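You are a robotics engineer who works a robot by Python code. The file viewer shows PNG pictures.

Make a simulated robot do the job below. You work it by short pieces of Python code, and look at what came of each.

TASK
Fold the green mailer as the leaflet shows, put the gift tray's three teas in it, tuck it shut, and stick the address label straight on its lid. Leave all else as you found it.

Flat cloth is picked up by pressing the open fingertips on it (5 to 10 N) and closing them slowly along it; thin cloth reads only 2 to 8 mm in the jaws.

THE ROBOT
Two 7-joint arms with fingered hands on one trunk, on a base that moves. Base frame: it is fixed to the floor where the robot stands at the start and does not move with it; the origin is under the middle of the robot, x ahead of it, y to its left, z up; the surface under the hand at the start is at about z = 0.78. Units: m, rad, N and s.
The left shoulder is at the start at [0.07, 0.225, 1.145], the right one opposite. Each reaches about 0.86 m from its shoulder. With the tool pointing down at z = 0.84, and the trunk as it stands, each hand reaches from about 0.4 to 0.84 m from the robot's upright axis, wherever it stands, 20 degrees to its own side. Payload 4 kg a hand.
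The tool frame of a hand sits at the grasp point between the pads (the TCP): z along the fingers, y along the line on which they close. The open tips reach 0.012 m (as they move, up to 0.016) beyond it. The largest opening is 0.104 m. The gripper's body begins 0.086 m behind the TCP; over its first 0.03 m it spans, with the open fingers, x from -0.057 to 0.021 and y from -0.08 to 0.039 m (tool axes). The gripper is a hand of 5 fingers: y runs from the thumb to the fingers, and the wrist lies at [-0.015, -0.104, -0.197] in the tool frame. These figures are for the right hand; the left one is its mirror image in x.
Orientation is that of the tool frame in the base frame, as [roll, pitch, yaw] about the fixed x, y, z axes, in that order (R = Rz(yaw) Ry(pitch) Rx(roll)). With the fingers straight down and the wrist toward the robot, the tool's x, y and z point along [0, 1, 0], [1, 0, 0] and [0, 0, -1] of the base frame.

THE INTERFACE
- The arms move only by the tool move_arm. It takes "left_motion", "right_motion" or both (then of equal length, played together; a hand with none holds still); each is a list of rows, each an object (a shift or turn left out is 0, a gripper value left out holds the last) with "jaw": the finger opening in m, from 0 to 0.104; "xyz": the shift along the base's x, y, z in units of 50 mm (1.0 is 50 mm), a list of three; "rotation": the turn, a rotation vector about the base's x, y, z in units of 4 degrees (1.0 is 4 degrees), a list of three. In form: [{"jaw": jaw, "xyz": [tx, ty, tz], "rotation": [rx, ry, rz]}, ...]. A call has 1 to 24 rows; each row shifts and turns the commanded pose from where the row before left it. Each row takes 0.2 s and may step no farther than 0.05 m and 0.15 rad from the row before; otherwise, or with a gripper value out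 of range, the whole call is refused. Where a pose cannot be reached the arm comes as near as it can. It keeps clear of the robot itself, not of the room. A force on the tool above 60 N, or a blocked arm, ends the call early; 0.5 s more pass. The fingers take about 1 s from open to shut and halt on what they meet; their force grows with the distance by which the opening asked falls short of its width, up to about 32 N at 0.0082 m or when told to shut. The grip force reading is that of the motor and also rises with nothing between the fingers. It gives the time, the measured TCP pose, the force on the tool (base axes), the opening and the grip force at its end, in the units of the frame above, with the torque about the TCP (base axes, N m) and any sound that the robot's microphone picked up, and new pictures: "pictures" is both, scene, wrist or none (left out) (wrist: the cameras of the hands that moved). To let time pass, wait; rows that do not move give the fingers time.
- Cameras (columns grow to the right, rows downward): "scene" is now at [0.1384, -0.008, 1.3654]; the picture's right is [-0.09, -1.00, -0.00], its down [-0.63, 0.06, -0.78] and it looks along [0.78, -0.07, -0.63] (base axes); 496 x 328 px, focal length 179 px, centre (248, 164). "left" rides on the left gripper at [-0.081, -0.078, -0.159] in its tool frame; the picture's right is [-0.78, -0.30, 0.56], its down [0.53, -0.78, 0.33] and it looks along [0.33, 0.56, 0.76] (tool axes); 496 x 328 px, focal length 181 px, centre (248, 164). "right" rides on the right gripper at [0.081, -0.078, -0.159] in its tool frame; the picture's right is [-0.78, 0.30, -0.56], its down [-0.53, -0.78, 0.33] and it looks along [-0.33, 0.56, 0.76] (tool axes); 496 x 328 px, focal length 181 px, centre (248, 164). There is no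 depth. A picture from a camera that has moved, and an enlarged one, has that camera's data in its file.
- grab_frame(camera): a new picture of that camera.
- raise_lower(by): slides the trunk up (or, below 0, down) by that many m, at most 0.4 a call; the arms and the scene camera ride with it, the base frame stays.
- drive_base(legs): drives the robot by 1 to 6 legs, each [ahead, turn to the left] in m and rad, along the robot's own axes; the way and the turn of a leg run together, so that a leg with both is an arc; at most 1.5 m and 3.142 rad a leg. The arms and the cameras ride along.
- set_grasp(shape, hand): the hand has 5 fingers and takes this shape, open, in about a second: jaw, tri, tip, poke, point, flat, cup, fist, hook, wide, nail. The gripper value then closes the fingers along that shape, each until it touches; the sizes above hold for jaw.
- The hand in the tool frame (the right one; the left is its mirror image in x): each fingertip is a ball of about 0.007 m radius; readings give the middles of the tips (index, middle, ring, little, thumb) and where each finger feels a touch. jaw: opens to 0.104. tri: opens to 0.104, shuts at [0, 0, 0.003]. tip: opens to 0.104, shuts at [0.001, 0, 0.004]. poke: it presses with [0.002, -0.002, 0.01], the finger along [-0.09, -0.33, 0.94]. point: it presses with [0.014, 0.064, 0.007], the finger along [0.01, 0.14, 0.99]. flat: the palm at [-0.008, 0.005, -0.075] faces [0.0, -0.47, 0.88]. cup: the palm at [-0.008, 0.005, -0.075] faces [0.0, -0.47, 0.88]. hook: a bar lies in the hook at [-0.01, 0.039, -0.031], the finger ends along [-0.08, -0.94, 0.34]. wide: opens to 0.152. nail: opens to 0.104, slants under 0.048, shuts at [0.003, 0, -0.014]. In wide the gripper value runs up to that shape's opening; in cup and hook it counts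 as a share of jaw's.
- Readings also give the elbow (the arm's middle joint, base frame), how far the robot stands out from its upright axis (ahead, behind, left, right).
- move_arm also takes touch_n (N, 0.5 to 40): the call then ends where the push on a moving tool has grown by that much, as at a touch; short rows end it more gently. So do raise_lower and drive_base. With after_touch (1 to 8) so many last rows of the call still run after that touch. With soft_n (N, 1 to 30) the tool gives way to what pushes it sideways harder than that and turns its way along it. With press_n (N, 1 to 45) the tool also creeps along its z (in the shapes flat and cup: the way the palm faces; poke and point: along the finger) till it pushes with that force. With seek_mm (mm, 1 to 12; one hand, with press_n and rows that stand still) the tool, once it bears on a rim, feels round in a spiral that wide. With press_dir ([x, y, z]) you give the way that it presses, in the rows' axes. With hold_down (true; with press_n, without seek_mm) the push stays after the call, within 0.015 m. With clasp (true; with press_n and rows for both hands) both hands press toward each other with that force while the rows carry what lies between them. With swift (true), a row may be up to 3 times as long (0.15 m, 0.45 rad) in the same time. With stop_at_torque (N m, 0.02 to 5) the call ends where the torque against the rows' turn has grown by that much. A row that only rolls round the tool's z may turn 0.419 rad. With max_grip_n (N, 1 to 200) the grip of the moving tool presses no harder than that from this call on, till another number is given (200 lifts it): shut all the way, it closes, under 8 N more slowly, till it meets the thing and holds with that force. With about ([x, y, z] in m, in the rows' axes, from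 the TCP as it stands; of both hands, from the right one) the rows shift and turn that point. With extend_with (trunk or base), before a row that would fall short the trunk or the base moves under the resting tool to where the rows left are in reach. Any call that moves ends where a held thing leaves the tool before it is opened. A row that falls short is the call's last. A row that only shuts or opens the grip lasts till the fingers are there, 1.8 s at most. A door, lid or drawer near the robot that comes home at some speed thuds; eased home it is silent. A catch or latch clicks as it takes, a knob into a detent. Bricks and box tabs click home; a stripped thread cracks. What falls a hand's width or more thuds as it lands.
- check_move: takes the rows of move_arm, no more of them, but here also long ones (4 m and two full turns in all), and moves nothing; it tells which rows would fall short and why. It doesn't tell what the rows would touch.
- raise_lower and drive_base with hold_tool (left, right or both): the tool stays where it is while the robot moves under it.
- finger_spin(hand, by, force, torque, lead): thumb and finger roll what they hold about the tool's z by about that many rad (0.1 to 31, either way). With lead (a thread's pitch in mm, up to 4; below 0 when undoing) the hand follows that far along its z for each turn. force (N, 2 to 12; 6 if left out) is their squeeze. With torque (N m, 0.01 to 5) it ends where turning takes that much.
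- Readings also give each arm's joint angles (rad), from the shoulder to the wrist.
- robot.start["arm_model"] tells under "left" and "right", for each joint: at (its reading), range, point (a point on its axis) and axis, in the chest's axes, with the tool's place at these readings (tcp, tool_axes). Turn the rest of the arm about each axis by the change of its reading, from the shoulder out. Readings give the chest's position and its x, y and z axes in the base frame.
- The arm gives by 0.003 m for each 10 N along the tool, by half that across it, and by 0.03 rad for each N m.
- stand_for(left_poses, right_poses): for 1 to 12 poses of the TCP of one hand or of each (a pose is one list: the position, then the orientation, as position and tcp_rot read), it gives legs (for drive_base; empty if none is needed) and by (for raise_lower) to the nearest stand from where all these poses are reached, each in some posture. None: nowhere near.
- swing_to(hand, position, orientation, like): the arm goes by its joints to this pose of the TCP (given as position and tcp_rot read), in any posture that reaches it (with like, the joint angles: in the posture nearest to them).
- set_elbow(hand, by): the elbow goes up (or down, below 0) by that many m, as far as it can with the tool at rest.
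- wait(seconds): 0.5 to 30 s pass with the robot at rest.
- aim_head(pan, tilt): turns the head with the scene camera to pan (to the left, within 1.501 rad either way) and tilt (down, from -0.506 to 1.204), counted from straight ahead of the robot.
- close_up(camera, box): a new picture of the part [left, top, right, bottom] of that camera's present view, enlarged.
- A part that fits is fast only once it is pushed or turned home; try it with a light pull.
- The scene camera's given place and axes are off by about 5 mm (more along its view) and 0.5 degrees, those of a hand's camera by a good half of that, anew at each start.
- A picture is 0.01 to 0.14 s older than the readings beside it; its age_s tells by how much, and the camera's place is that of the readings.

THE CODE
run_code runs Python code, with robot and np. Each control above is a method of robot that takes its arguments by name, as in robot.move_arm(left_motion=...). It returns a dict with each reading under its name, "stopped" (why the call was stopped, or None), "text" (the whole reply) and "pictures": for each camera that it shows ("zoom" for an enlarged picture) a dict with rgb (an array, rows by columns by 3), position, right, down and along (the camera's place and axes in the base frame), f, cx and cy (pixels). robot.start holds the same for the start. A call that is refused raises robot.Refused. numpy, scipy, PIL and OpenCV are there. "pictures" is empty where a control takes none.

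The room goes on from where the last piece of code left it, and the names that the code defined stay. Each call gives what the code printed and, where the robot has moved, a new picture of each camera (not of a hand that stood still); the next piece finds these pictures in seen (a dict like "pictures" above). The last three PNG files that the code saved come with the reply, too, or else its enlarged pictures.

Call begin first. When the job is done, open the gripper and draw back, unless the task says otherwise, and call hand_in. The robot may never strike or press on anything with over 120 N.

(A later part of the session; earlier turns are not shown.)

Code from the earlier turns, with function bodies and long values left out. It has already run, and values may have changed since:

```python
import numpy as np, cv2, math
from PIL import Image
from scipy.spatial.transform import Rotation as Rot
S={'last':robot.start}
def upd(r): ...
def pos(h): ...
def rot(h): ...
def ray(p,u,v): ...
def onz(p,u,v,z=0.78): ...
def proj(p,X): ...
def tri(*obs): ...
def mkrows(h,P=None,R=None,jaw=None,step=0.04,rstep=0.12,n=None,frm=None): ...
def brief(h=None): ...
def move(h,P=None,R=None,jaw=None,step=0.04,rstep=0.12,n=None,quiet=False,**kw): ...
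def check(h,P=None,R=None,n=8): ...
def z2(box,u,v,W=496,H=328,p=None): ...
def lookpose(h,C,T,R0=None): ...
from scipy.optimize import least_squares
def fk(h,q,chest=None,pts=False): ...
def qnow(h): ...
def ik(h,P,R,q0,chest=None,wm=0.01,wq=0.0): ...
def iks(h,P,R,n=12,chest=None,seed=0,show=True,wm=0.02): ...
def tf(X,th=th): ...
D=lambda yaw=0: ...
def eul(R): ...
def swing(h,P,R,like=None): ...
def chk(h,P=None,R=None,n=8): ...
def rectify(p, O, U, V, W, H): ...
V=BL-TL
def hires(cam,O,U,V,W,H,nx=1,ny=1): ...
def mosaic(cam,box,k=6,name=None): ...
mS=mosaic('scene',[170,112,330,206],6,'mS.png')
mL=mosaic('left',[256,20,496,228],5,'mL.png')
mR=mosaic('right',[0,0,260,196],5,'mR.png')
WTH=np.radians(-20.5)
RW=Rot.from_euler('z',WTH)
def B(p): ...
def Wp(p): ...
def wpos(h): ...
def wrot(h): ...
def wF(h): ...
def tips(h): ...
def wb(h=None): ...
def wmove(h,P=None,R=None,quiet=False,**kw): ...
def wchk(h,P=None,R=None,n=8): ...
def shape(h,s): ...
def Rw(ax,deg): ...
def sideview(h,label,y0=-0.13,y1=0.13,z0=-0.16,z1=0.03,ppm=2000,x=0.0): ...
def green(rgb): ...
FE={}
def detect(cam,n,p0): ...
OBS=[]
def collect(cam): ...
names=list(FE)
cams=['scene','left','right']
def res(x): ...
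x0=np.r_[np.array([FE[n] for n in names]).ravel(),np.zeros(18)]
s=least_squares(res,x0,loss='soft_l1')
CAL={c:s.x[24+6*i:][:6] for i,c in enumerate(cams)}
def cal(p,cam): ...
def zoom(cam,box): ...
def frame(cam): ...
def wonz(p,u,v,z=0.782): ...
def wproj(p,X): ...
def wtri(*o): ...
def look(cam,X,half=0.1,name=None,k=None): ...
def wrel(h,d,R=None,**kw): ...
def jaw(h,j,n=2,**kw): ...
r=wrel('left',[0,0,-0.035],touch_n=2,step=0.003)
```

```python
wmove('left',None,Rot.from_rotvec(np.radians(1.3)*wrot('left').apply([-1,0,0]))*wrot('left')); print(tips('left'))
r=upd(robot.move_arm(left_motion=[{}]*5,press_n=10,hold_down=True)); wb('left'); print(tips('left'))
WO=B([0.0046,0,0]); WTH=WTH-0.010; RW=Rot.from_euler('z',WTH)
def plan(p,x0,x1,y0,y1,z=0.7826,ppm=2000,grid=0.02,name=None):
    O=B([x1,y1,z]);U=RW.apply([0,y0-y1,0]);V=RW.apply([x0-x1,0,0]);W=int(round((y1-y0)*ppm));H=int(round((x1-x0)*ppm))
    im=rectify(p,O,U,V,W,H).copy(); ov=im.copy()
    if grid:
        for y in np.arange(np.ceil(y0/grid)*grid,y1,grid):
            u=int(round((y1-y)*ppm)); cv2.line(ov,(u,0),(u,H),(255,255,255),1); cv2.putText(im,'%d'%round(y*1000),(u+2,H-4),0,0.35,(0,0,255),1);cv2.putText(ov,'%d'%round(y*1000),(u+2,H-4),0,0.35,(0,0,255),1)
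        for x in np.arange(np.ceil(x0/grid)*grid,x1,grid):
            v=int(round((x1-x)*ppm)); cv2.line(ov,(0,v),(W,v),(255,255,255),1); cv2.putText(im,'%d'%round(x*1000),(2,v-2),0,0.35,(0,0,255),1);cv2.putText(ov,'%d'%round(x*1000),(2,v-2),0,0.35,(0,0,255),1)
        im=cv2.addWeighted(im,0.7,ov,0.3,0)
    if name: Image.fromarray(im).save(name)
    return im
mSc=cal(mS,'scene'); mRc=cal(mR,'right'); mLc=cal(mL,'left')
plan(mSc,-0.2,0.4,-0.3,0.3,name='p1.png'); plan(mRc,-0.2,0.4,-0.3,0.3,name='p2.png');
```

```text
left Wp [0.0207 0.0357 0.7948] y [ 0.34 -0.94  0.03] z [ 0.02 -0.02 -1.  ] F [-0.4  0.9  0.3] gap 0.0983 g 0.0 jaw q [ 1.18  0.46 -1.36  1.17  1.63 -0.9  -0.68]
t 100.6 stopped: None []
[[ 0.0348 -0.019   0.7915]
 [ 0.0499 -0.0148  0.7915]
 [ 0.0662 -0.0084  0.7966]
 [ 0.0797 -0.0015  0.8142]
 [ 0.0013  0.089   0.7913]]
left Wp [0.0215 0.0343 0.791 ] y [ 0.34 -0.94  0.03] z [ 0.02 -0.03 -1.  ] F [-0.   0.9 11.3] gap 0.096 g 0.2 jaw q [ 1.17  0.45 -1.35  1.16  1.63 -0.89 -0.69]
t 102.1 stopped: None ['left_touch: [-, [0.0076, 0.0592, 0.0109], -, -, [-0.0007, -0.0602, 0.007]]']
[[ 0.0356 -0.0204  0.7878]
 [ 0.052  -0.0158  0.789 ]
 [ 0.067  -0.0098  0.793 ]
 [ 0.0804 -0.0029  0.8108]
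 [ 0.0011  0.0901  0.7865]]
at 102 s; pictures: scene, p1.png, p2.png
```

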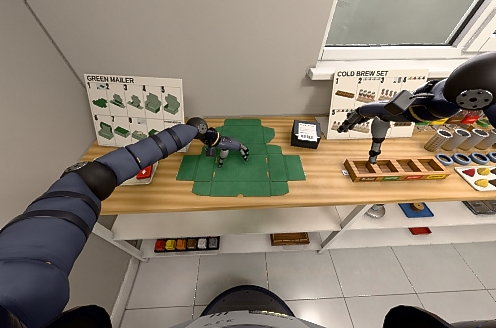

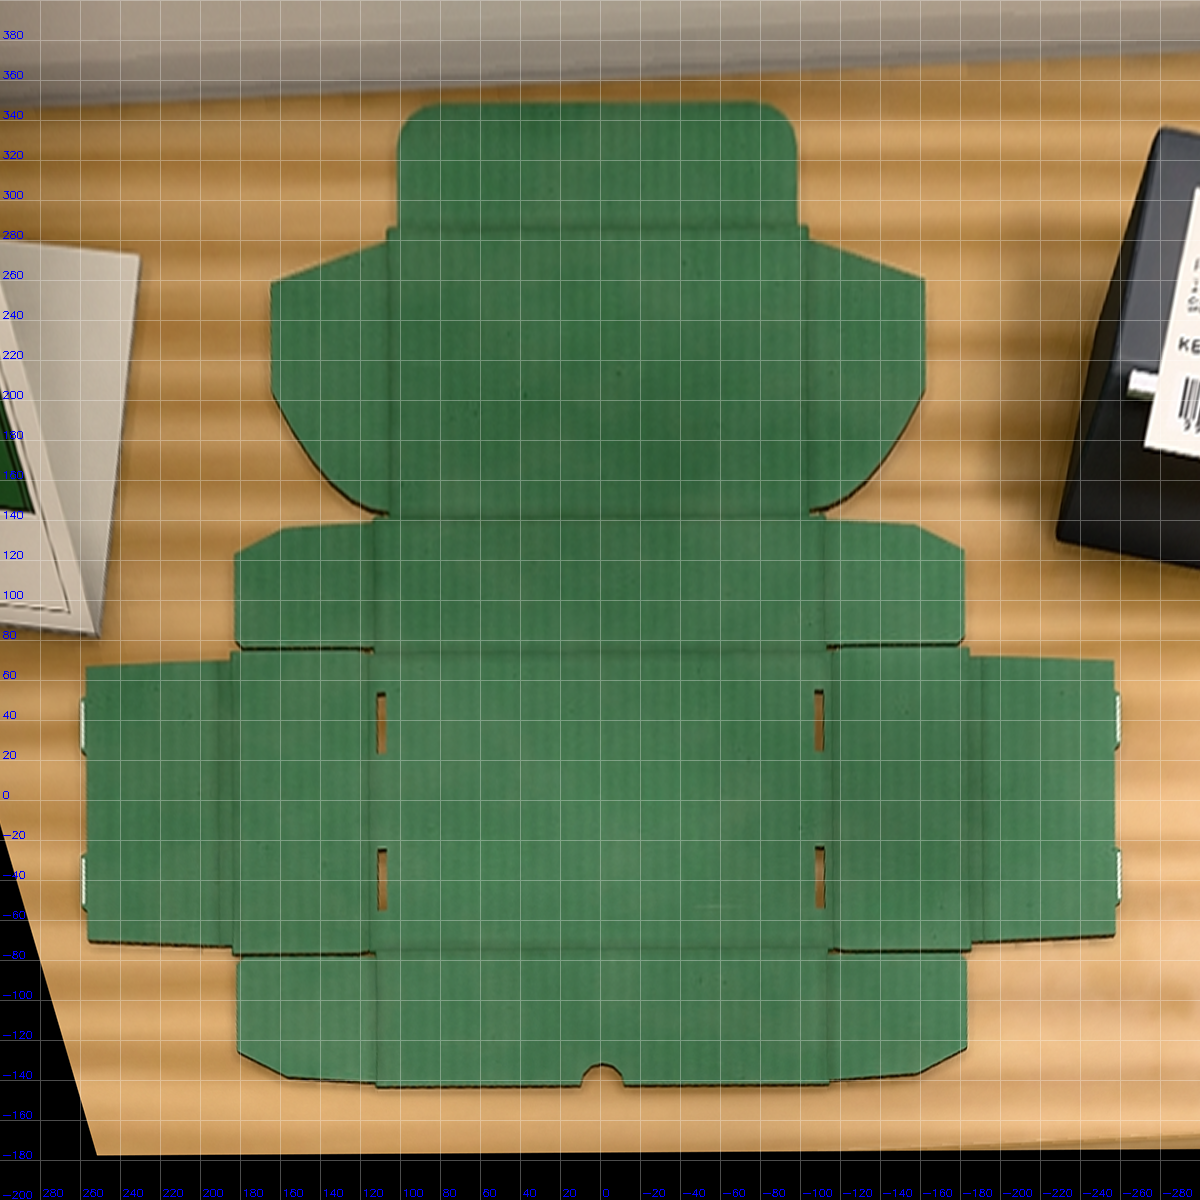

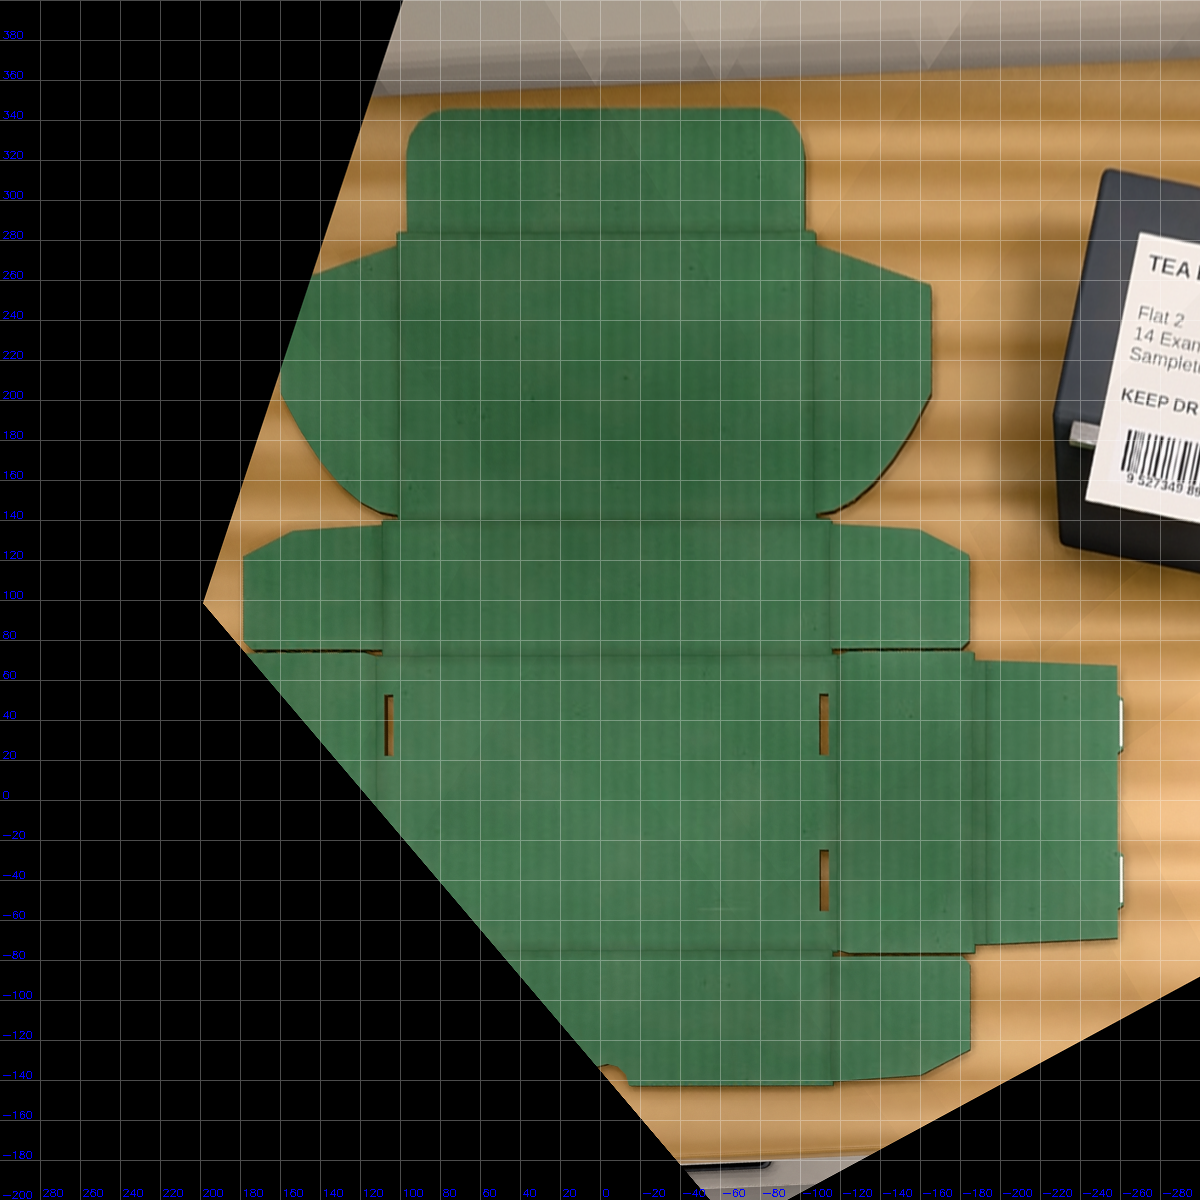

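```python
ZT=0.781; ZB=0.7826
def at(pt,X,R): return np.array(X,float)-R.apply(pt)
shape('right','nail'); jaw('right',0.046); print(S['right_fingertips'])
TH=np.array(S['right_fingertips'][4]); IX=np.array(S['right_fingertips'][0])
R=Rw('y',-6)*D(0)
P=at(TH,[-0.157,-0.06,0.83],R)
if wchk('right',P+[0,0,0.06],R): wmove('right',P+[0,0,0.06],R); wmove('right',P-[0,0,0.025],R)
r=wrel('right',[0,0,-0.03],touch_n=2,step=0.002); print(tips('right'))
look('right',tips('right')[4],0.05); look('left',tips('right')[4],0.05);
```

```text
[[0.001, 0.0292, -0.0144], [-0.0092, -0.0042, -0.0465], [-0.0247, -0.0068, -0.0555], [-0.0367, -0.0087, -0.0618], [0.0014, -0.0311, -0.014]]
every row is in reach
right Wp [-0.1209 -0.0611  0.8811] y [ 0.99 -0.    0.11] z [ 0.11  0.   -0.99] F [ 1.  -0.6  0.4] gap 0.0445 g 0.0 nail q [ 1.26  0.48 -1.51  2.11  0.54 -1.65  1.56]
t 107.3 stopped: None ['left_touch: [-, [0.0089, 0.0605, 0.0112], -, -, [-0.0034, -0.0631, 0.0076]]']
right Wp [-0.1288 -0.0604  0.7936] y [ 0.99 -0.    0.11] z [ 0.11  0.   -0.99] F [ 0.1  0.6 -0.3] gap 0.0445 g 0.1 nail q [ 1.12  0.47 -1.64  2.01  0.34 -1.53  1.62]
t 108.4 stopped: None ['left_touch: [-, [0.0082, 0.0598, 0.012], -, -, [-0.0028, -0.0625, 0.008]]']
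right Wp [-0.1261 -0.0621  0.7772] y [ 0.99 -0.    0.11] z [ 0.11  0.   -0.99] F [ 0.3  0.6 -0.2] gap 0.0445 g 0.2 nail q [ 1.1   0.47 -1.66  1.98  0.31 -1.49  1.64]
t 110.9 stopped: stopped in row 10 (right hand): the force on the tool changed by as much as was asked; the commanded pose now lies on the row's line, as far along as the tool got ['left_touch: [-, [0.0081, 0.0602, 0.0124], -, -, [-0.0034, -0.0626, 0.0076]]', "stopped in row 10 (right hand): the force on the tool changed by as much as was asked; the commanded pose now lies on the row's line, as far along as the tool got"]
[[-0.0986 -0.0612  0.7946]
 [-0.1352 -0.0713  0.823 ]
 [-0.1388 -0.0868  0.8316]
 [-0.1414 -0.0988  0.8377]
 [-0.1583 -0.0602  0.7884]]
at 112 s; pictures: scene, right, left, right.png, left.png
```

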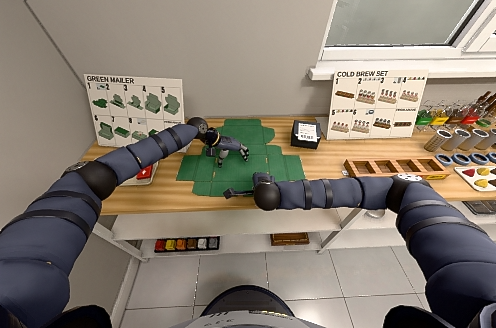

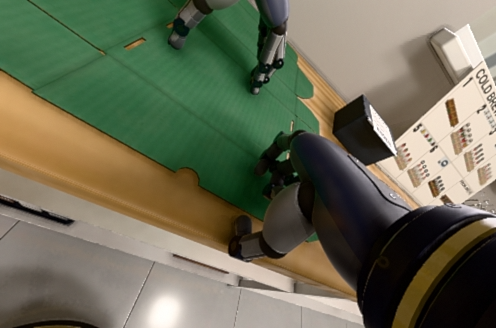

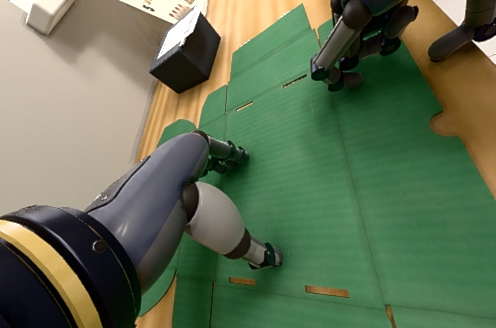

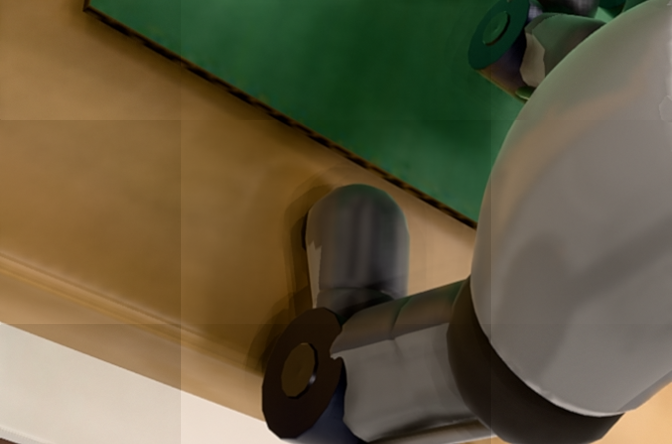

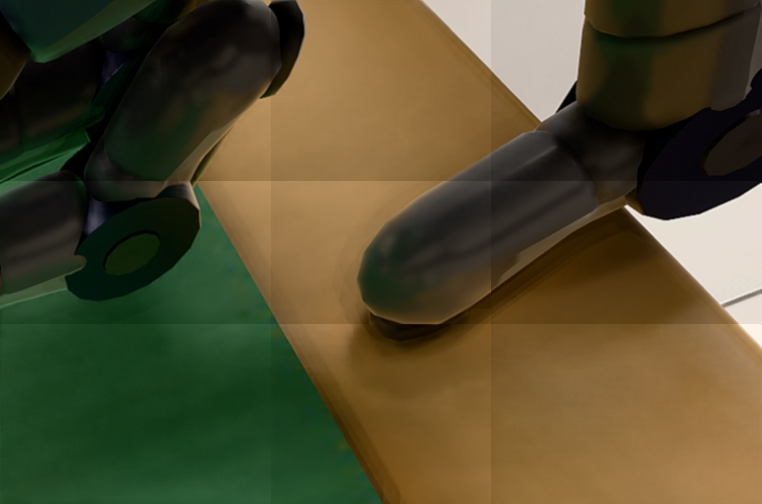

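```python
def wrows(steps,jaw=None):
    rows=[]
    for s_ in steps:
        row={'xyz':list(map(float,RW.apply(s_[:3])/0.05))}
        if len(s_)>3: row['rotation']=list(map(float,RW.apply(s_[3:6])/4))
        if jaw is not None: row['jaw']=jaw
        rows.append(row)
    return rows
def wdir(d): return list(map(float,RW.apply(d)))
r=upd(robot.move_arm(right_motion=[{}]*4,press_n=2.5,press_dir=[0,0,-1])); wb('right'); print(tips('right')[[0,4]])
r=upd(robot.move_arm(right_motion=wrows([[0.0015,0,0]]*8),press_n=2.5,press_dir=[0,0,-1])); wb('right'); print(tips('right')[[0,4]],wF('left'))
look('right',tips('right')[4],0.05); look('left',tips('right')[4],0.05);
```

```text
right Wp [-0.127  -0.0617  0.777 ] y [ 0.99 -0.    0.1 ] z [ 0.1   0.   -0.99] F [-0.8 -1.   3.3] gap 0.0457 g 0.0 nail q [ 1.1   0.47 -1.66  1.98  0.31 -1.49  1.64]
t 114.8 stopped: None ['left_touch: [-, [0.0067, 0.0601, 0.012], -, -, [-0.0036, -0.0632, 0.0077]]', 'right_touch: [-, -, -, -, [-0.0033, -0.0331, -0.0071]]']
[[-0.0995 -0.0607  0.7943]
 [-0.1599 -0.0618  0.7882]]
right Wp [-0.1175 -0.0604  0.7772] y [ 0.99 -0.    0.1 ] z [ 0.1   0.   -0.99] F [-2.8  0.1  2.4] gap 0.0473 g 0.1 nail q [ 1.1   0.47 -1.65  1.95  0.32 -1.47  1.62]
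t 116.9 stopped: None ['left_touch: [-, [0.0068, 0.0587, 0.0108], -, -, [-0.004, -0.062, 0.009]]', 'right_touch: [-, -, -, -, [-0.0015, -0.0288, -0.007]]']
[[-0.0899 -0.0594  0.7945]
 [-0.1499 -0.0599  0.7875]] [ 0.0925  1.4288 10.1   ]
at 118 s; pictures: scene, right, right.png, left.png
```

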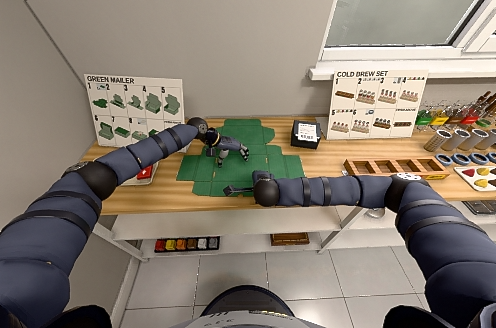

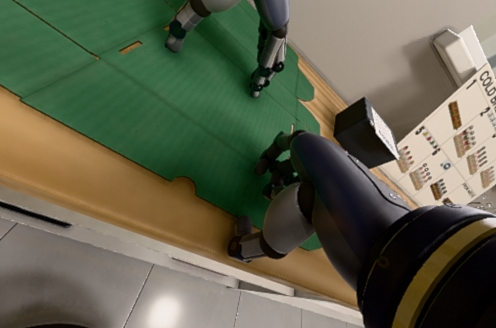

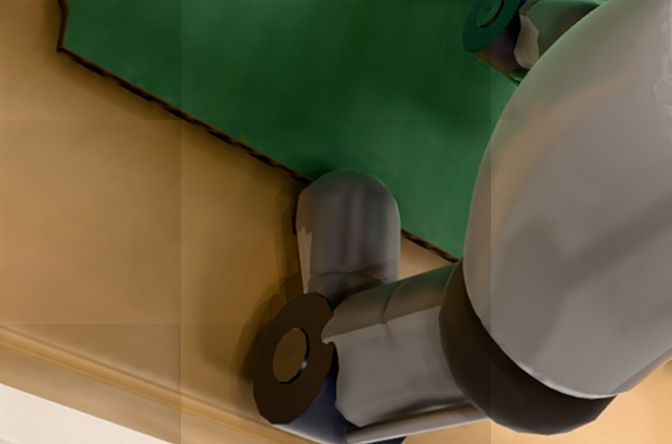

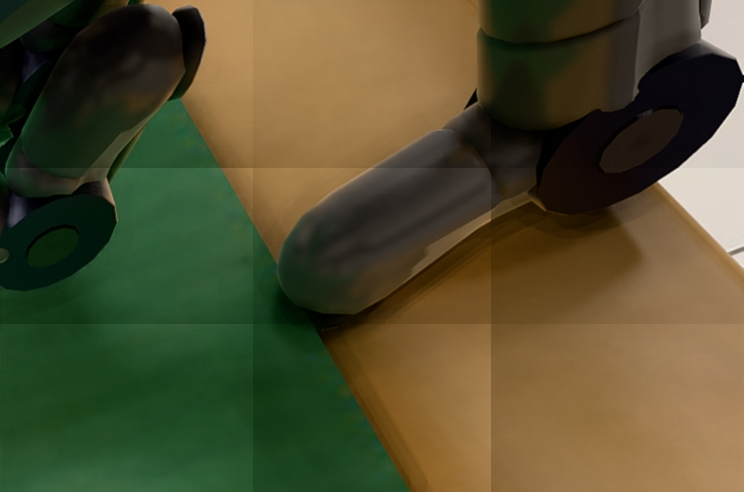

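```python
r=upd(robot.move_arm(right_motion=wrows([[0.001,0,0]]*4+[[0,0,0]]*2),press_n=2.5,press_dir=[0,0,-1])); wb('right'); print(tips('right')[[0,4]],wF('left'))
look('right',tips('right')[4],0.04,k=6); look('left',tips('right')[4],0.04,k=6);
```

```text
right Wp [-0.1146 -0.0608  0.7776] y [ 0.99 -0.    0.1 ] z [ 0.1   0.   -0.99] F [-5.3 -1.7  2.5] gap 0.0447 g 0.0 nail q [ 1.1   0.47 -1.65  1.94  0.33 -1.46  1.61]
t 121.6 stopped: None ['left_touch: [-, [0.007, 0.0602, 0.0107], -, -, [-0.0022, -0.0624, 0.0078]]', 'right_touch: [-, -, -, -, [-0.0018, -0.0273, -0.0068]]']
[[-0.087  -0.0598  0.7949]
 [-0.147  -0.0604  0.788 ]] [ 1.6445 -0.6523 10.5   ]
at 122 s; pictures: scene, right, right.png, left.png
```

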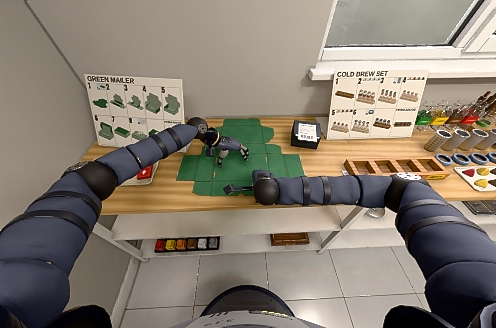

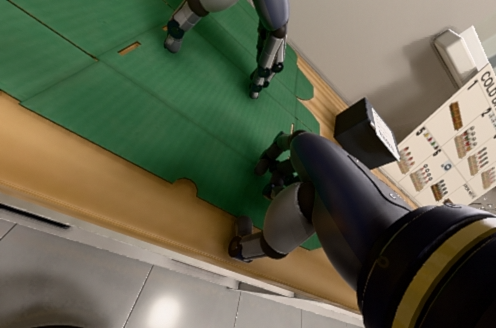

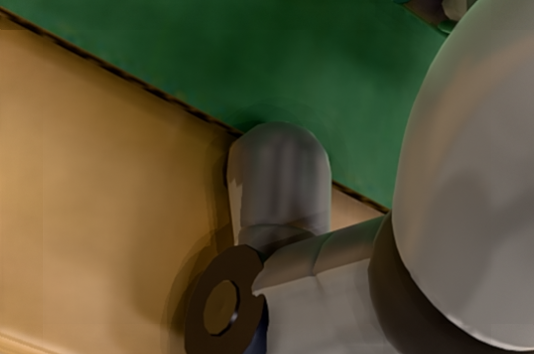

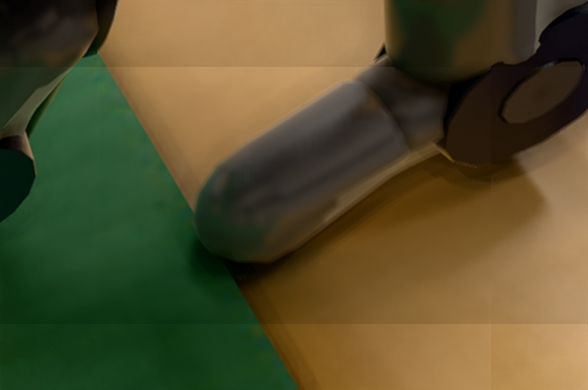

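```python
r=upd(robot.move_arm(right_motion=wrows([[0.0001,0,0.002]]*6+[[0,0,0]]*2),press_n=3,press_dir=wdir([1,0,0]))); wb('right'); print(tips('right')[[0,4]],wF('left'))
look('right',tips('right')[4],0.06); look('left',tips('right')[4],0.06);
```

```text
right Wp [-0.1093 -0.0611  0.7876] y [ 0.99 -0.    0.11] z [ 0.11  0.   -0.99] F [-0.4 -0.3  0.3] gap 0.0456 g 0.0 nail q [ 1.12  0.47 -1.63  1.95  0.35 -1.47  1.6 ]
t 126.2 stopped: None ['left_touch: [-, [0.0069, 0.0587, 0.012], -, -, [-0.0037, -0.0622, 0.0071]]']
[[-0.0817 -0.0601  0.805 ]
 [-0.1406 -0.0594  0.7998]] [ 0.9468  1.4365 10.7   ]
at 128 s; pictures: scene, right, right.png, left.png
```

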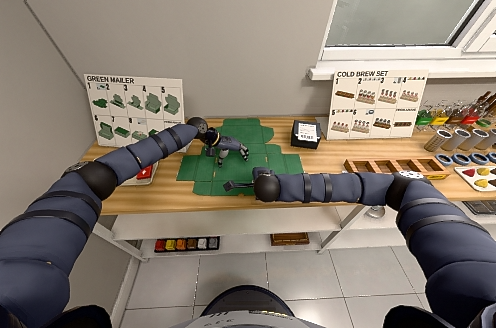

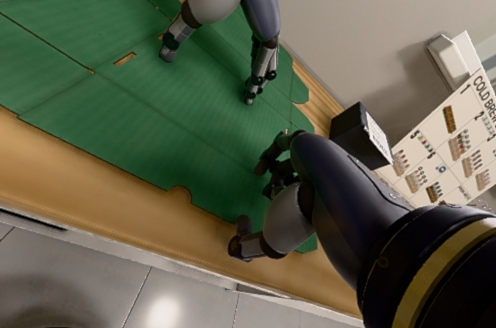

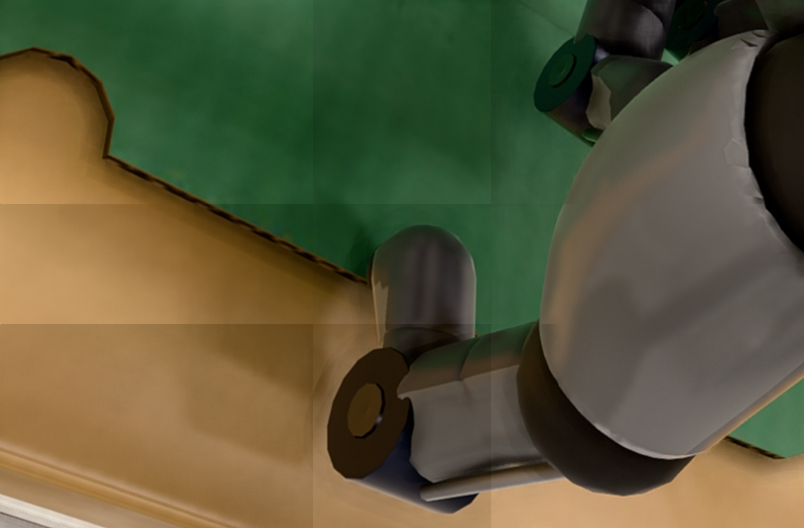

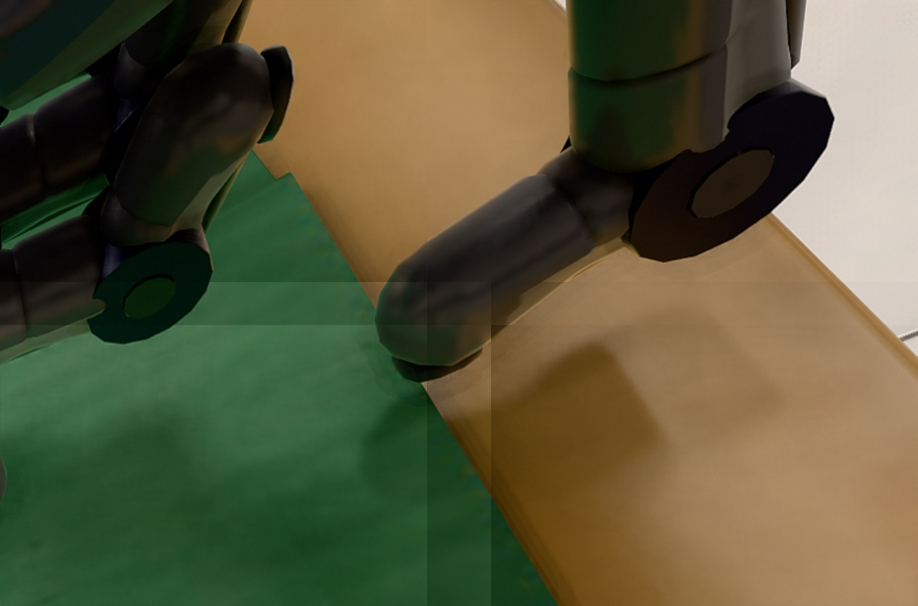

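```python
BX=dict(x=0,y=0,yaw=0,f=0,b=0,l=0,t=0,dL=0,dR=0,efL=0,efR=0,ebL=0,ebR=0,sL=0,sR=0,rL=0,rR=0,iL=0,iR=0)
def T(R=None,p=(0,0,0)):
    M=np.eye(4); M[:3,3]=p
    if R is not None: M[:3,:3]=R.as_matrix()
    return M
def hinge(M,p,yaw,ang): return M@T(Rw('z',yaw),p)@T(Rw('y',-ang))   # child x points out from the hinge, child z is the inner face's normal
def panels(b=None):
    b=BX if b is None else b; P={}
    M=T(Rw('z',b['yaw']),(b['x'],b['y'],b.get('z',ZB)))@T(Rw('y',b.get('pitch',0))*Rw('x',b.get('roll',0)))
    rect=lambda a,w:[(0,-w),(a,-w),(a,w),(0,w)]
    P['base']=(M,[(-.074,-.116),(.074,-.116),(.074,.116),(-.074,.116)])
    Mf=hinge(M,(-.074,0,0),180,b['f']); P['f']=(Mf,[(0,-.113),(.068,-.113),(.068,-.0105),(.061,-.008),(.0575,0),(.061,.008),(.068,.0105),(.068,.113),(0,.113)])
    Mb=hinge(M,(.074,0,0),0,b['b']); P['b']=(Mb,rect(.067,.113))
    Ml=hinge(Mb,(.067,0,0),0,b['l']); P['l']=(Ml,rect(.145,.105))
    P['t']=(hinge(Ml,(.145,0,0),0,b['t']),[(0,-.1),(.044,-.1),(.057,-.095),(.062,-.082),(.062,.082),(.057,.095),(.044,.1),(0,.1)])
    ear=[(0,.003),(.066,.003),(.069,.006),(.069,.05),(.045,.0625),(0,.0655)]
    dust=[(0,.002),(.015,.006),(.03,.018),(.045,.04),(.058,.063),(.058,.118),(0,.138)]
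    for n,sg in (('L',1),('R',-1)):
        P['eb'+n]=(hinge(Mb,(0,sg*.113,0),sg*90,b['eb'+n]),[(u,-sg*v) for u,v in ear])
        P['ef'+n]=(hinge(Mf,(0,-sg*.113,0),-sg*90,b['ef'+n]),[(u,sg*v) for u,v in ear])
        P['d'+n]=(hinge(Ml,(0,sg*.105,0),sg*90,b['d'+n]),[(u,-sg*v) for u,v in dust])
        Ms=hinge(M,(0,sg*.116,0),sg*90,b['s'+n]); P['s'+n]=(Ms,rect(.068,.0755))
        Mr=hinge(Ms,(.068,0,0),0,b['r'+n]); P['r'+n]=(Mr,rect(.007,.0715))
        P['i'+n]=(hinge(Mr,(.007,0,0),0,b['i'+n]),[(0,-.0715),(.066,-.069),(.066,-.054),(.069,-.052),(.069,-.026),(.066,-.024),(.066,.024),(.069,.026),(.069,.052),(.066,.054),(.066,.069),(0,.0715)])
        for m,xx in (('f',-.0393),('b',.0393)): P['slot'+n+m]=(M,[(xx-.015,sg*.1073),(xx+.015,sg*.1073),(xx+.015,sg*.1117),(xx-.015,sg*.1117)])
    return P
def pp(n,u,v,w=0,b=None): return (panels(b)[n][0]@np.array([u,v,w,1]))[:3]
def overlay(p,name,b=None,only=None):
    im=p['rgb'].copy()
    for n,(M,poly) in panels(b).items():
        if only and n not in only: continue
        X=[(M@np.array([u,v,0,1]))[:3] for u,v in poly]
        if min((B(x)-p['position'])@p['along'] for x in X)<0.02: continue
        cv2.polylines(im,[np.int32(np.array([wproj(p,x)-0.5 for x in X])*16)],True,(255,0,255),1,cv2.LINE_AA,4)
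    Image.fromarray(cv2.addWeighted(im,0.7,p['rgb'],0.3,0)).save(name)
def view(cam,X=None,half=0.2,ov=True,k=None,name=None):
    if X is None: X=[BX['x'],BX['y'],0.81]
    p=look(cam,X,half,k=k,name=name); V[cam]=p
    if ov: overlay(p,name or cam+'.png')
    return p
V={}
view('right',[-0.1,0.03,0.78],0.2); view('left',[-0.1,0,0.78],0.2);
```

```text
at 132 s; pictures: right.png, left.png
```

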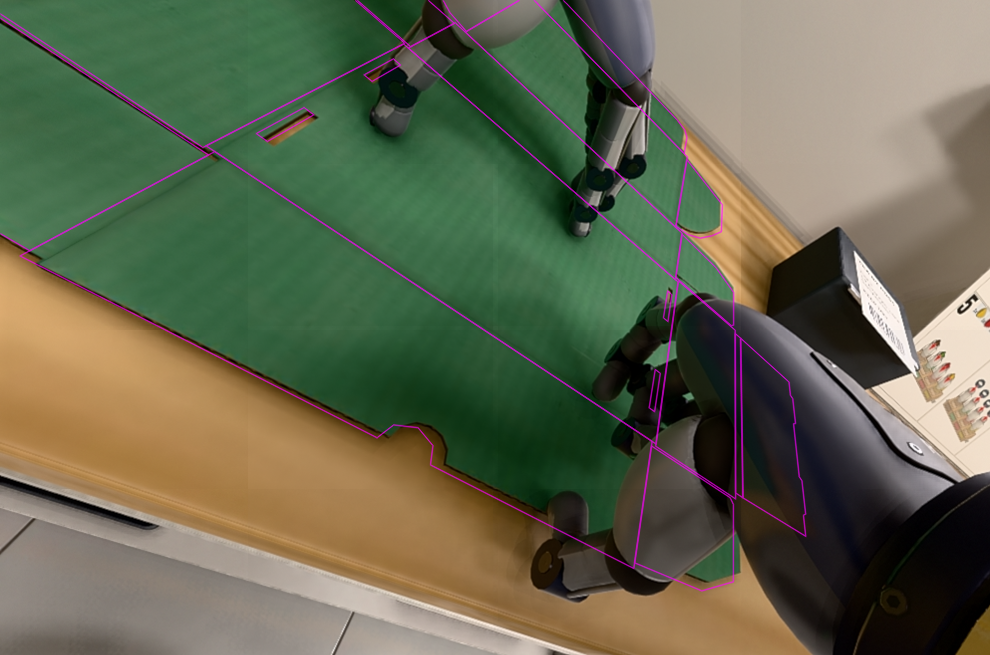

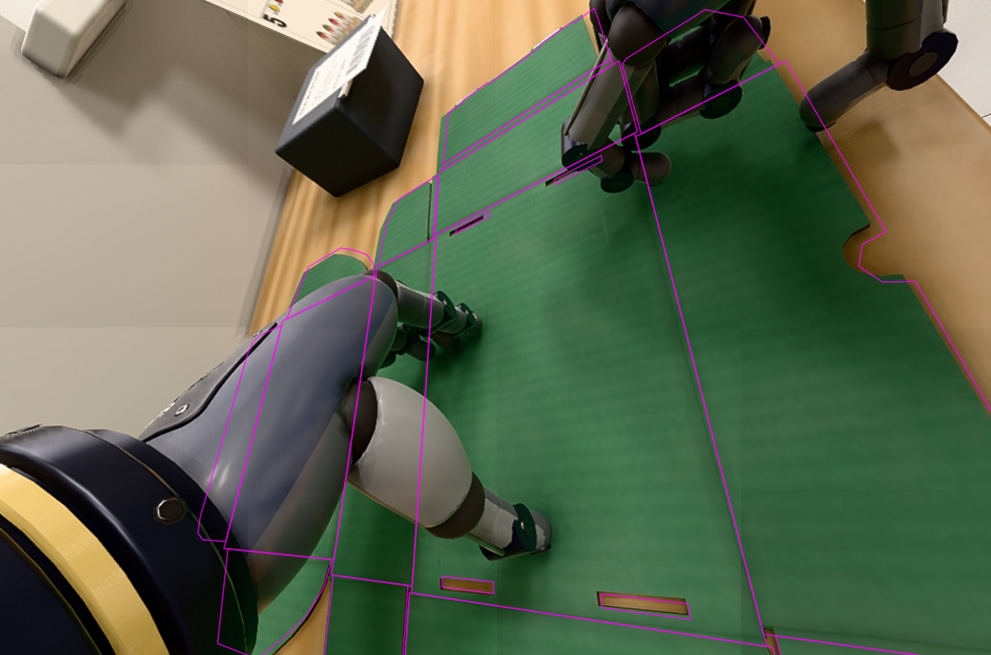

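```python
wmove('right',[-0.135,-0.02,0.81],D(0))
def toolview(h,cam,label,y0=-0.07,y1=0.07,z0=-0.045,z1=0.015,ppm=5000,x=0.0,grid=0.01):
    R=rot(h);P=pos(h); O=P+R.apply([x,y1,z0]);U=R.apply([0,y0-y1,0]);V_=R.apply([0,0,z1-z0])
    W=int((y1-y0)*ppm);H=int((z1-z0)*ppm)
    im=hires(cam,O,U,V_,W,H).copy(); im=np.uint8(255*(im/255.)**0.7)
    for t in np.array(S[h+'_fingertips'])[[0,4]]: cv2.circle(im,(int((y1-t[1])*ppm),int((t[2]-z0)*ppm)),int(0.007*ppm),(255,0,0),1)
    cv2.putText(im,label,(30,20),0,0.7,(255,0,0),2)
    return im
ims=[]
for j in (0.04,0.048,0.054,0.06,0.066,0.075):
    jaw('right',j); print(j,S['right_finger_gap'],S['right_fingertips'][0],S['right_fingertips'][4]); ims.append(toolview('right','left',str(j)))
Image.fromarray(np.vstack([np.hstack(ims[0:2]),np.hstack(ims[2:4]),np.hstack(ims[4:6])])).save('h1.png')
```

```text
right Wp [-0.1354 -0.0212  0.8115] y [1. 0. 0.] z [ 0.  0. -1.] F [-0.9 -0.   0.8] gap 0.0456 g 0.0 nail q [ 1.14  0.35 -1.56  1.94  0.5  -1.59  1.57]
t 135.3 stopped: None ['left_touch: [-, [0.0066, 0.0601, 0.0109], -, -, [-0.0034, -0.0626, 0.0083]]']
0.04 0.0396 [0.0012, 0.0269, -0.0123] [0.0014, -0.0283, -0.0159]
0.048 0.0484 [0.0012, 0.0312, -0.0142] [0.0007, -0.0318, -0.0139]
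0.054 0.0541 [0.0002, 0.0341, -0.0104] [-0.0004, -0.0346, -0.0098]
0.06 0.06 [0.0002, 0.0375, -0.0055] [-0.0006, -0.0371, -0.0058]
0.066 0.0654 [-0.0003, 0.0397, -0.0013] [0.0008, -0.0412, -0.0007]
0.075 0.0744 [0.0007, 0.044, 0.004] [0.0, -0.0459, 0.0029]
at 141 s; pictures: scene, right, h1.png
```

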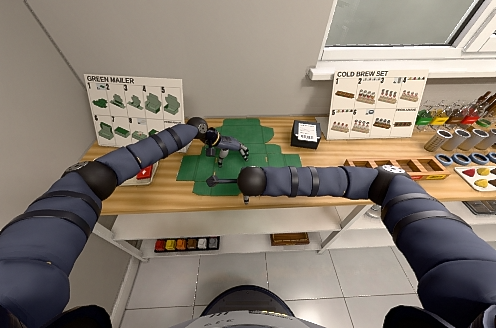

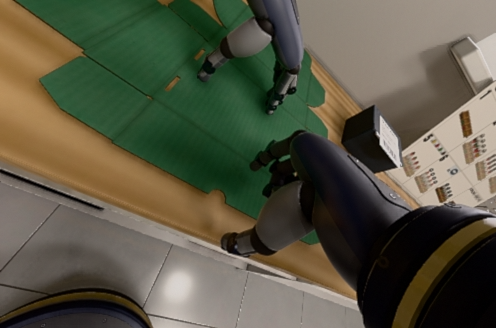

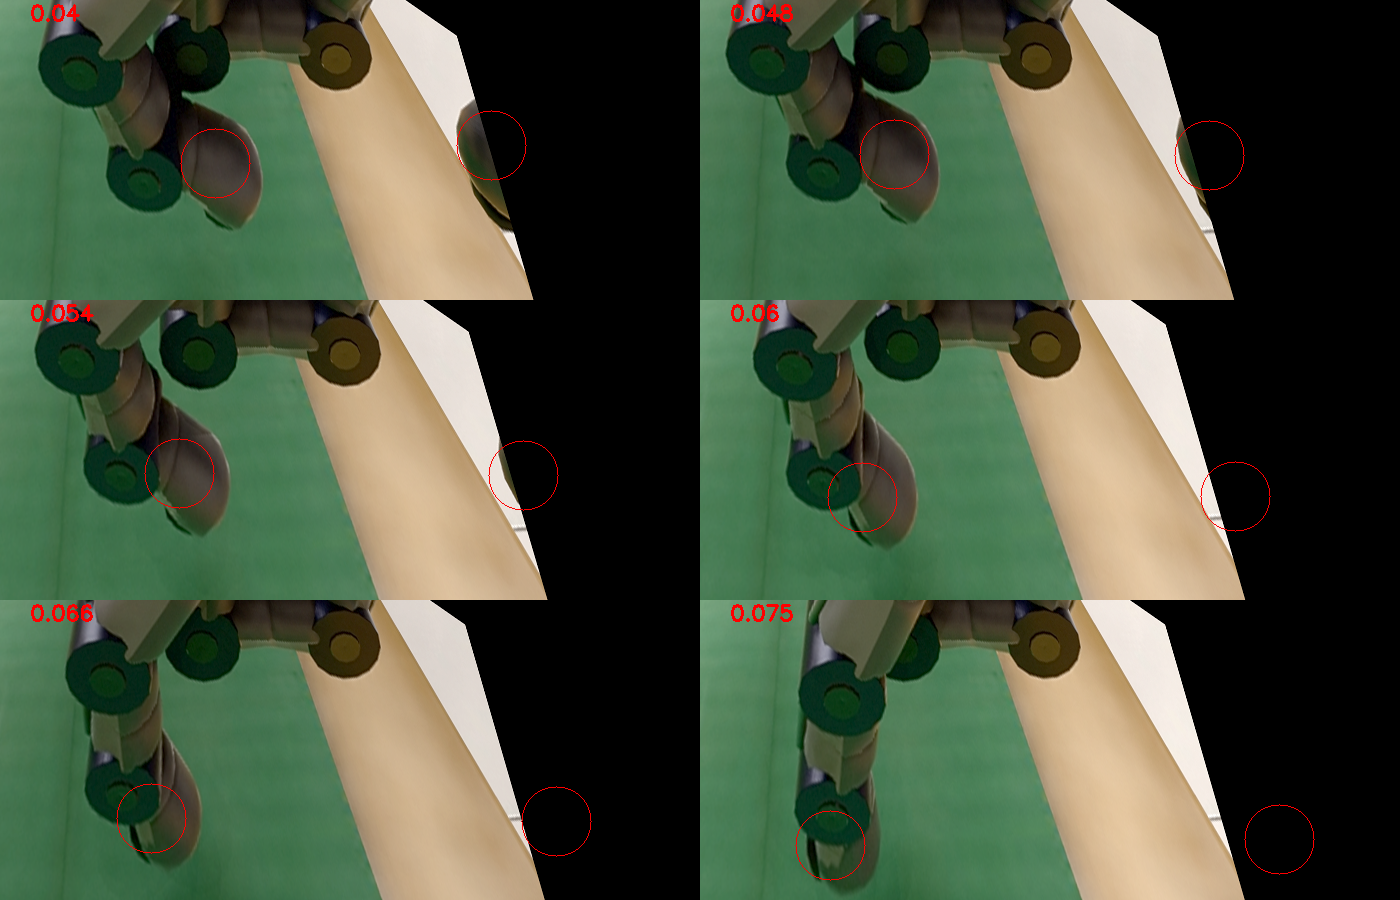

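```python
r=upd(robot.move_arm(left_motion=[{}]*5,press_n=22,hold_down=True)); wb('left')
jaw('right',0.054); TH=np.array([0,-0.0346,-0.0098])
R=Rw('y',-5)*D(0)
wmove('right',at(TH,[-0.153,0.028,0.794],R),R)
r=upd(robot.move_arm(right_motion=[{}]*6,press_n=2.5,press_dir=[0,0,-1])); wb('right'); print(tips('right')[[0,4]])
for i in range(3):
    r=upd(robot.move_arm(right_motion=wrows([[0.001,0,0]]*4+[[0,0,0]]*2),press_n=2.5,press_dir=[0,0,-1])); wb('right'); print(tips('right')[[0,4]],wF('left'))
    if wF('right')[0]<-5.5: break
look('right',tips('right')[4],0.04,k=6); look('left',tips('right')[4],0.04,k=6);
```

```text
left Wp [0.0177 0.0337 0.7932] y [ 0.35 -0.94  0.03] z [ 0.03 -0.02 -1.  ] F [ 1.1  2.2 22.4] gap 0.092 g 0.0 jaw q [ 1.17  0.44 -1.35  1.14  1.63 -0.9  -0.7 ]
t 144.5 stopped: None ['left_touch: [-, [0.0066, 0.0587, 0.0123], -, -, [-0.0049, -0.0642, 0.0078]]']
right Wp [-0.1165  0.029   0.7846] y [ 1.   -0.    0.08] z [ 0.08 -0.   -1.  ] F [-0.2  0.3  0.3] gap 0.0539 g 0.0 nail q [ 1.11  0.19 -1.62  1.75  0.37 -1.55  1.62]
t 147.6 stopped: None ['left_touch: [-, [0.0068, 0.0593, 0.0111], -, -, [-0.0041, -0.0636, 0.0081]]']
right Wp [-0.1165  0.0297  0.7806] y [ 1.   -0.    0.08] z [ 0.08 -0.   -1.  ] F [-0.9  0.2  3.2] gap 0.0538 g 0.0 nail q [ 1.1   0.19 -1.62  1.74  0.36 -1.54  1.62]
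t 148.9 stopped: None ['left_touch: [-, [0.0075, 0.0598, 0.0121], -, -, [-0.0045, -0.0638, 0.0074]]', 'right_touch: [-, -, -, -, [-0.0048, -0.0316, -0.0013]]']
[[-0.0835  0.0292  0.794 ]
 [-0.1525  0.0303  0.7888]]
right Wp [-0.1129  0.0293  0.7813] y [ 1.   -0.    0.08] z [ 0.08 -0.   -1.  ] F [-0.5  0.1  2.2] gap 0.054 g 0.0 nail q [ 1.1   0.19 -1.62  1.73  0.37 -1.54  1.61]
t 150.6 stopped: None ['left_touch: [-, [0.0066, 0.0605, 0.0114], -, -, [-0.0036, -0.064, 0.0084]]', 'right_touch: [-, -, -, -, [-0.004, -0.0318, -0.0014]]']
[[-0.0799  0.0288  0.7946]
 [-0.1497  0.0291  0.7881]] [ 1.1985  0.7833 21.5   ]
right Wp [-0.1107  0.0277  0.7804] y [1.   0.   0.08] z [ 0.08 -0.   -1.  ] F [-3.6 -1.3  2.3] gap 0.054 g 0.0 nail q [ 1.1   0.19 -1.61  1.72  0.37 -1.52  1.6 ]
t 152.2 stopped: None ['left_touch: [-, [0.0076, 0.0599, 0.0117], -, -, [-0.0036, -0.0641, 0.007]]', 'right_touch: [-, -, -, -, [-0.0001, -0.0326, -0.0039]]']
[[-0.0776  0.0273  0.7937]
 [-0.1474  0.0274  0.7872]] [ 1.8585  1.5735 22.    ]
right Wp [-0.1079  0.0291  0.7834] y [1.   0.   0.08] z [ 0.08 -0.   -1.  ] F [-8.8 -0.8  2.4] gap 0.0544 g 0.2 nail q [ 1.1   0.19 -1.61  1.72  0.38 -1.52  1.59]
t 153.8 stopped: None ['left_touch: [-, [0.0068, 0.0598, 0.0117], -, -, [-0.005, -0.0641, 0.0072]]', 'right_touch: [-, -, -, -, [-0.0007, -0.0327, -0.0013]]']
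[[-0.0748  0.0287  0.7966]
 [-0.1443  0.0291  0.7906]] [ 2.6341  1.2293 21.8   ]
at 155 s; pictures: scene, right, right.png, left.png
```

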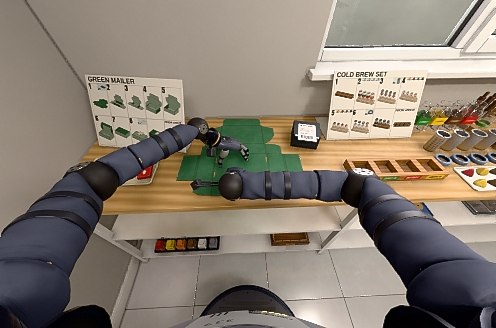

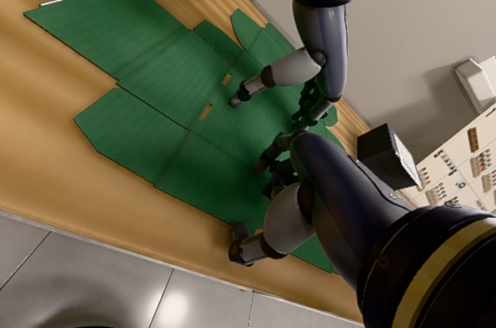

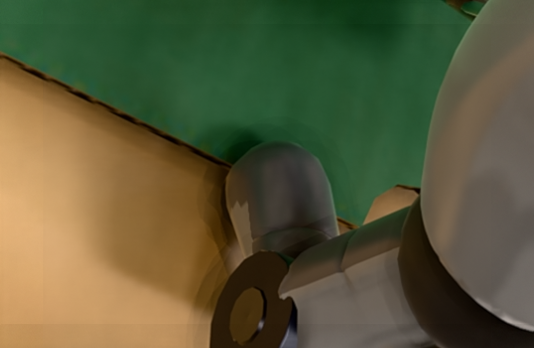

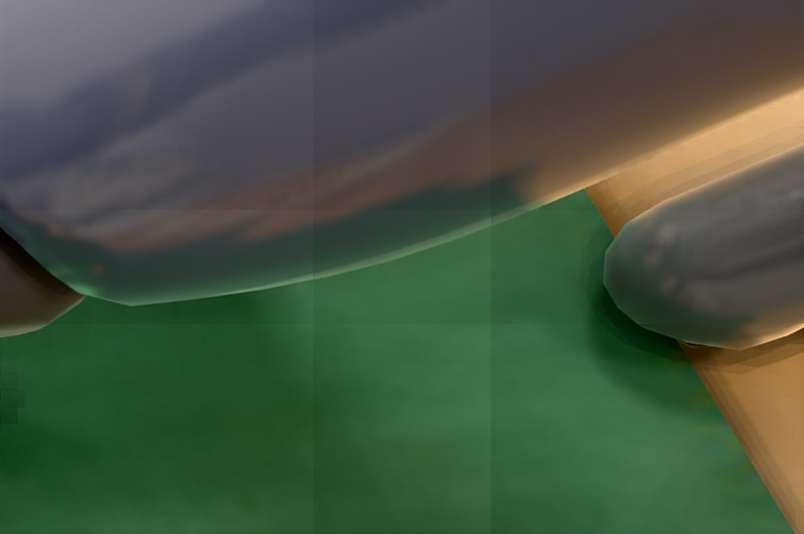

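```python
for i in range(4):
    r=upd(robot.move_arm(right_motion=wrows([[0.0001*(i+1),0,0.001]]*2+[[0,0,0]]*3))); print(tips('right')[4],wF('right'),S.get('right_touch'))
look('right',tips('right')[4],0.08); look('left',tips('right')[4],0.08);
```

```text
[-0.146   0.029   0.7905] [-10.3671  -0.351   -0.4   ] [None, None, None, None, [-0.0017, -0.032, -0.0018]]
[-0.1456  0.0301  0.791 ] [-10.2301  -1.2628  -0.9   ] [None, None, None, None, [-0.0016, -0.0322, -0.0017]]
[-0.1436  0.03    0.7931] [-11.6153  -2.118   -0.2   ] [None, None, None, None, [-0.0026, -0.0321, -0.0021]]
[-0.144   0.0288  0.7941] [-10.3808  -1.428   -0.8   ] [None, None, None, None, [-0.0016, -0.0316, -0.002]]
at 164 s; pictures: scene, right, right.png, left.png
```

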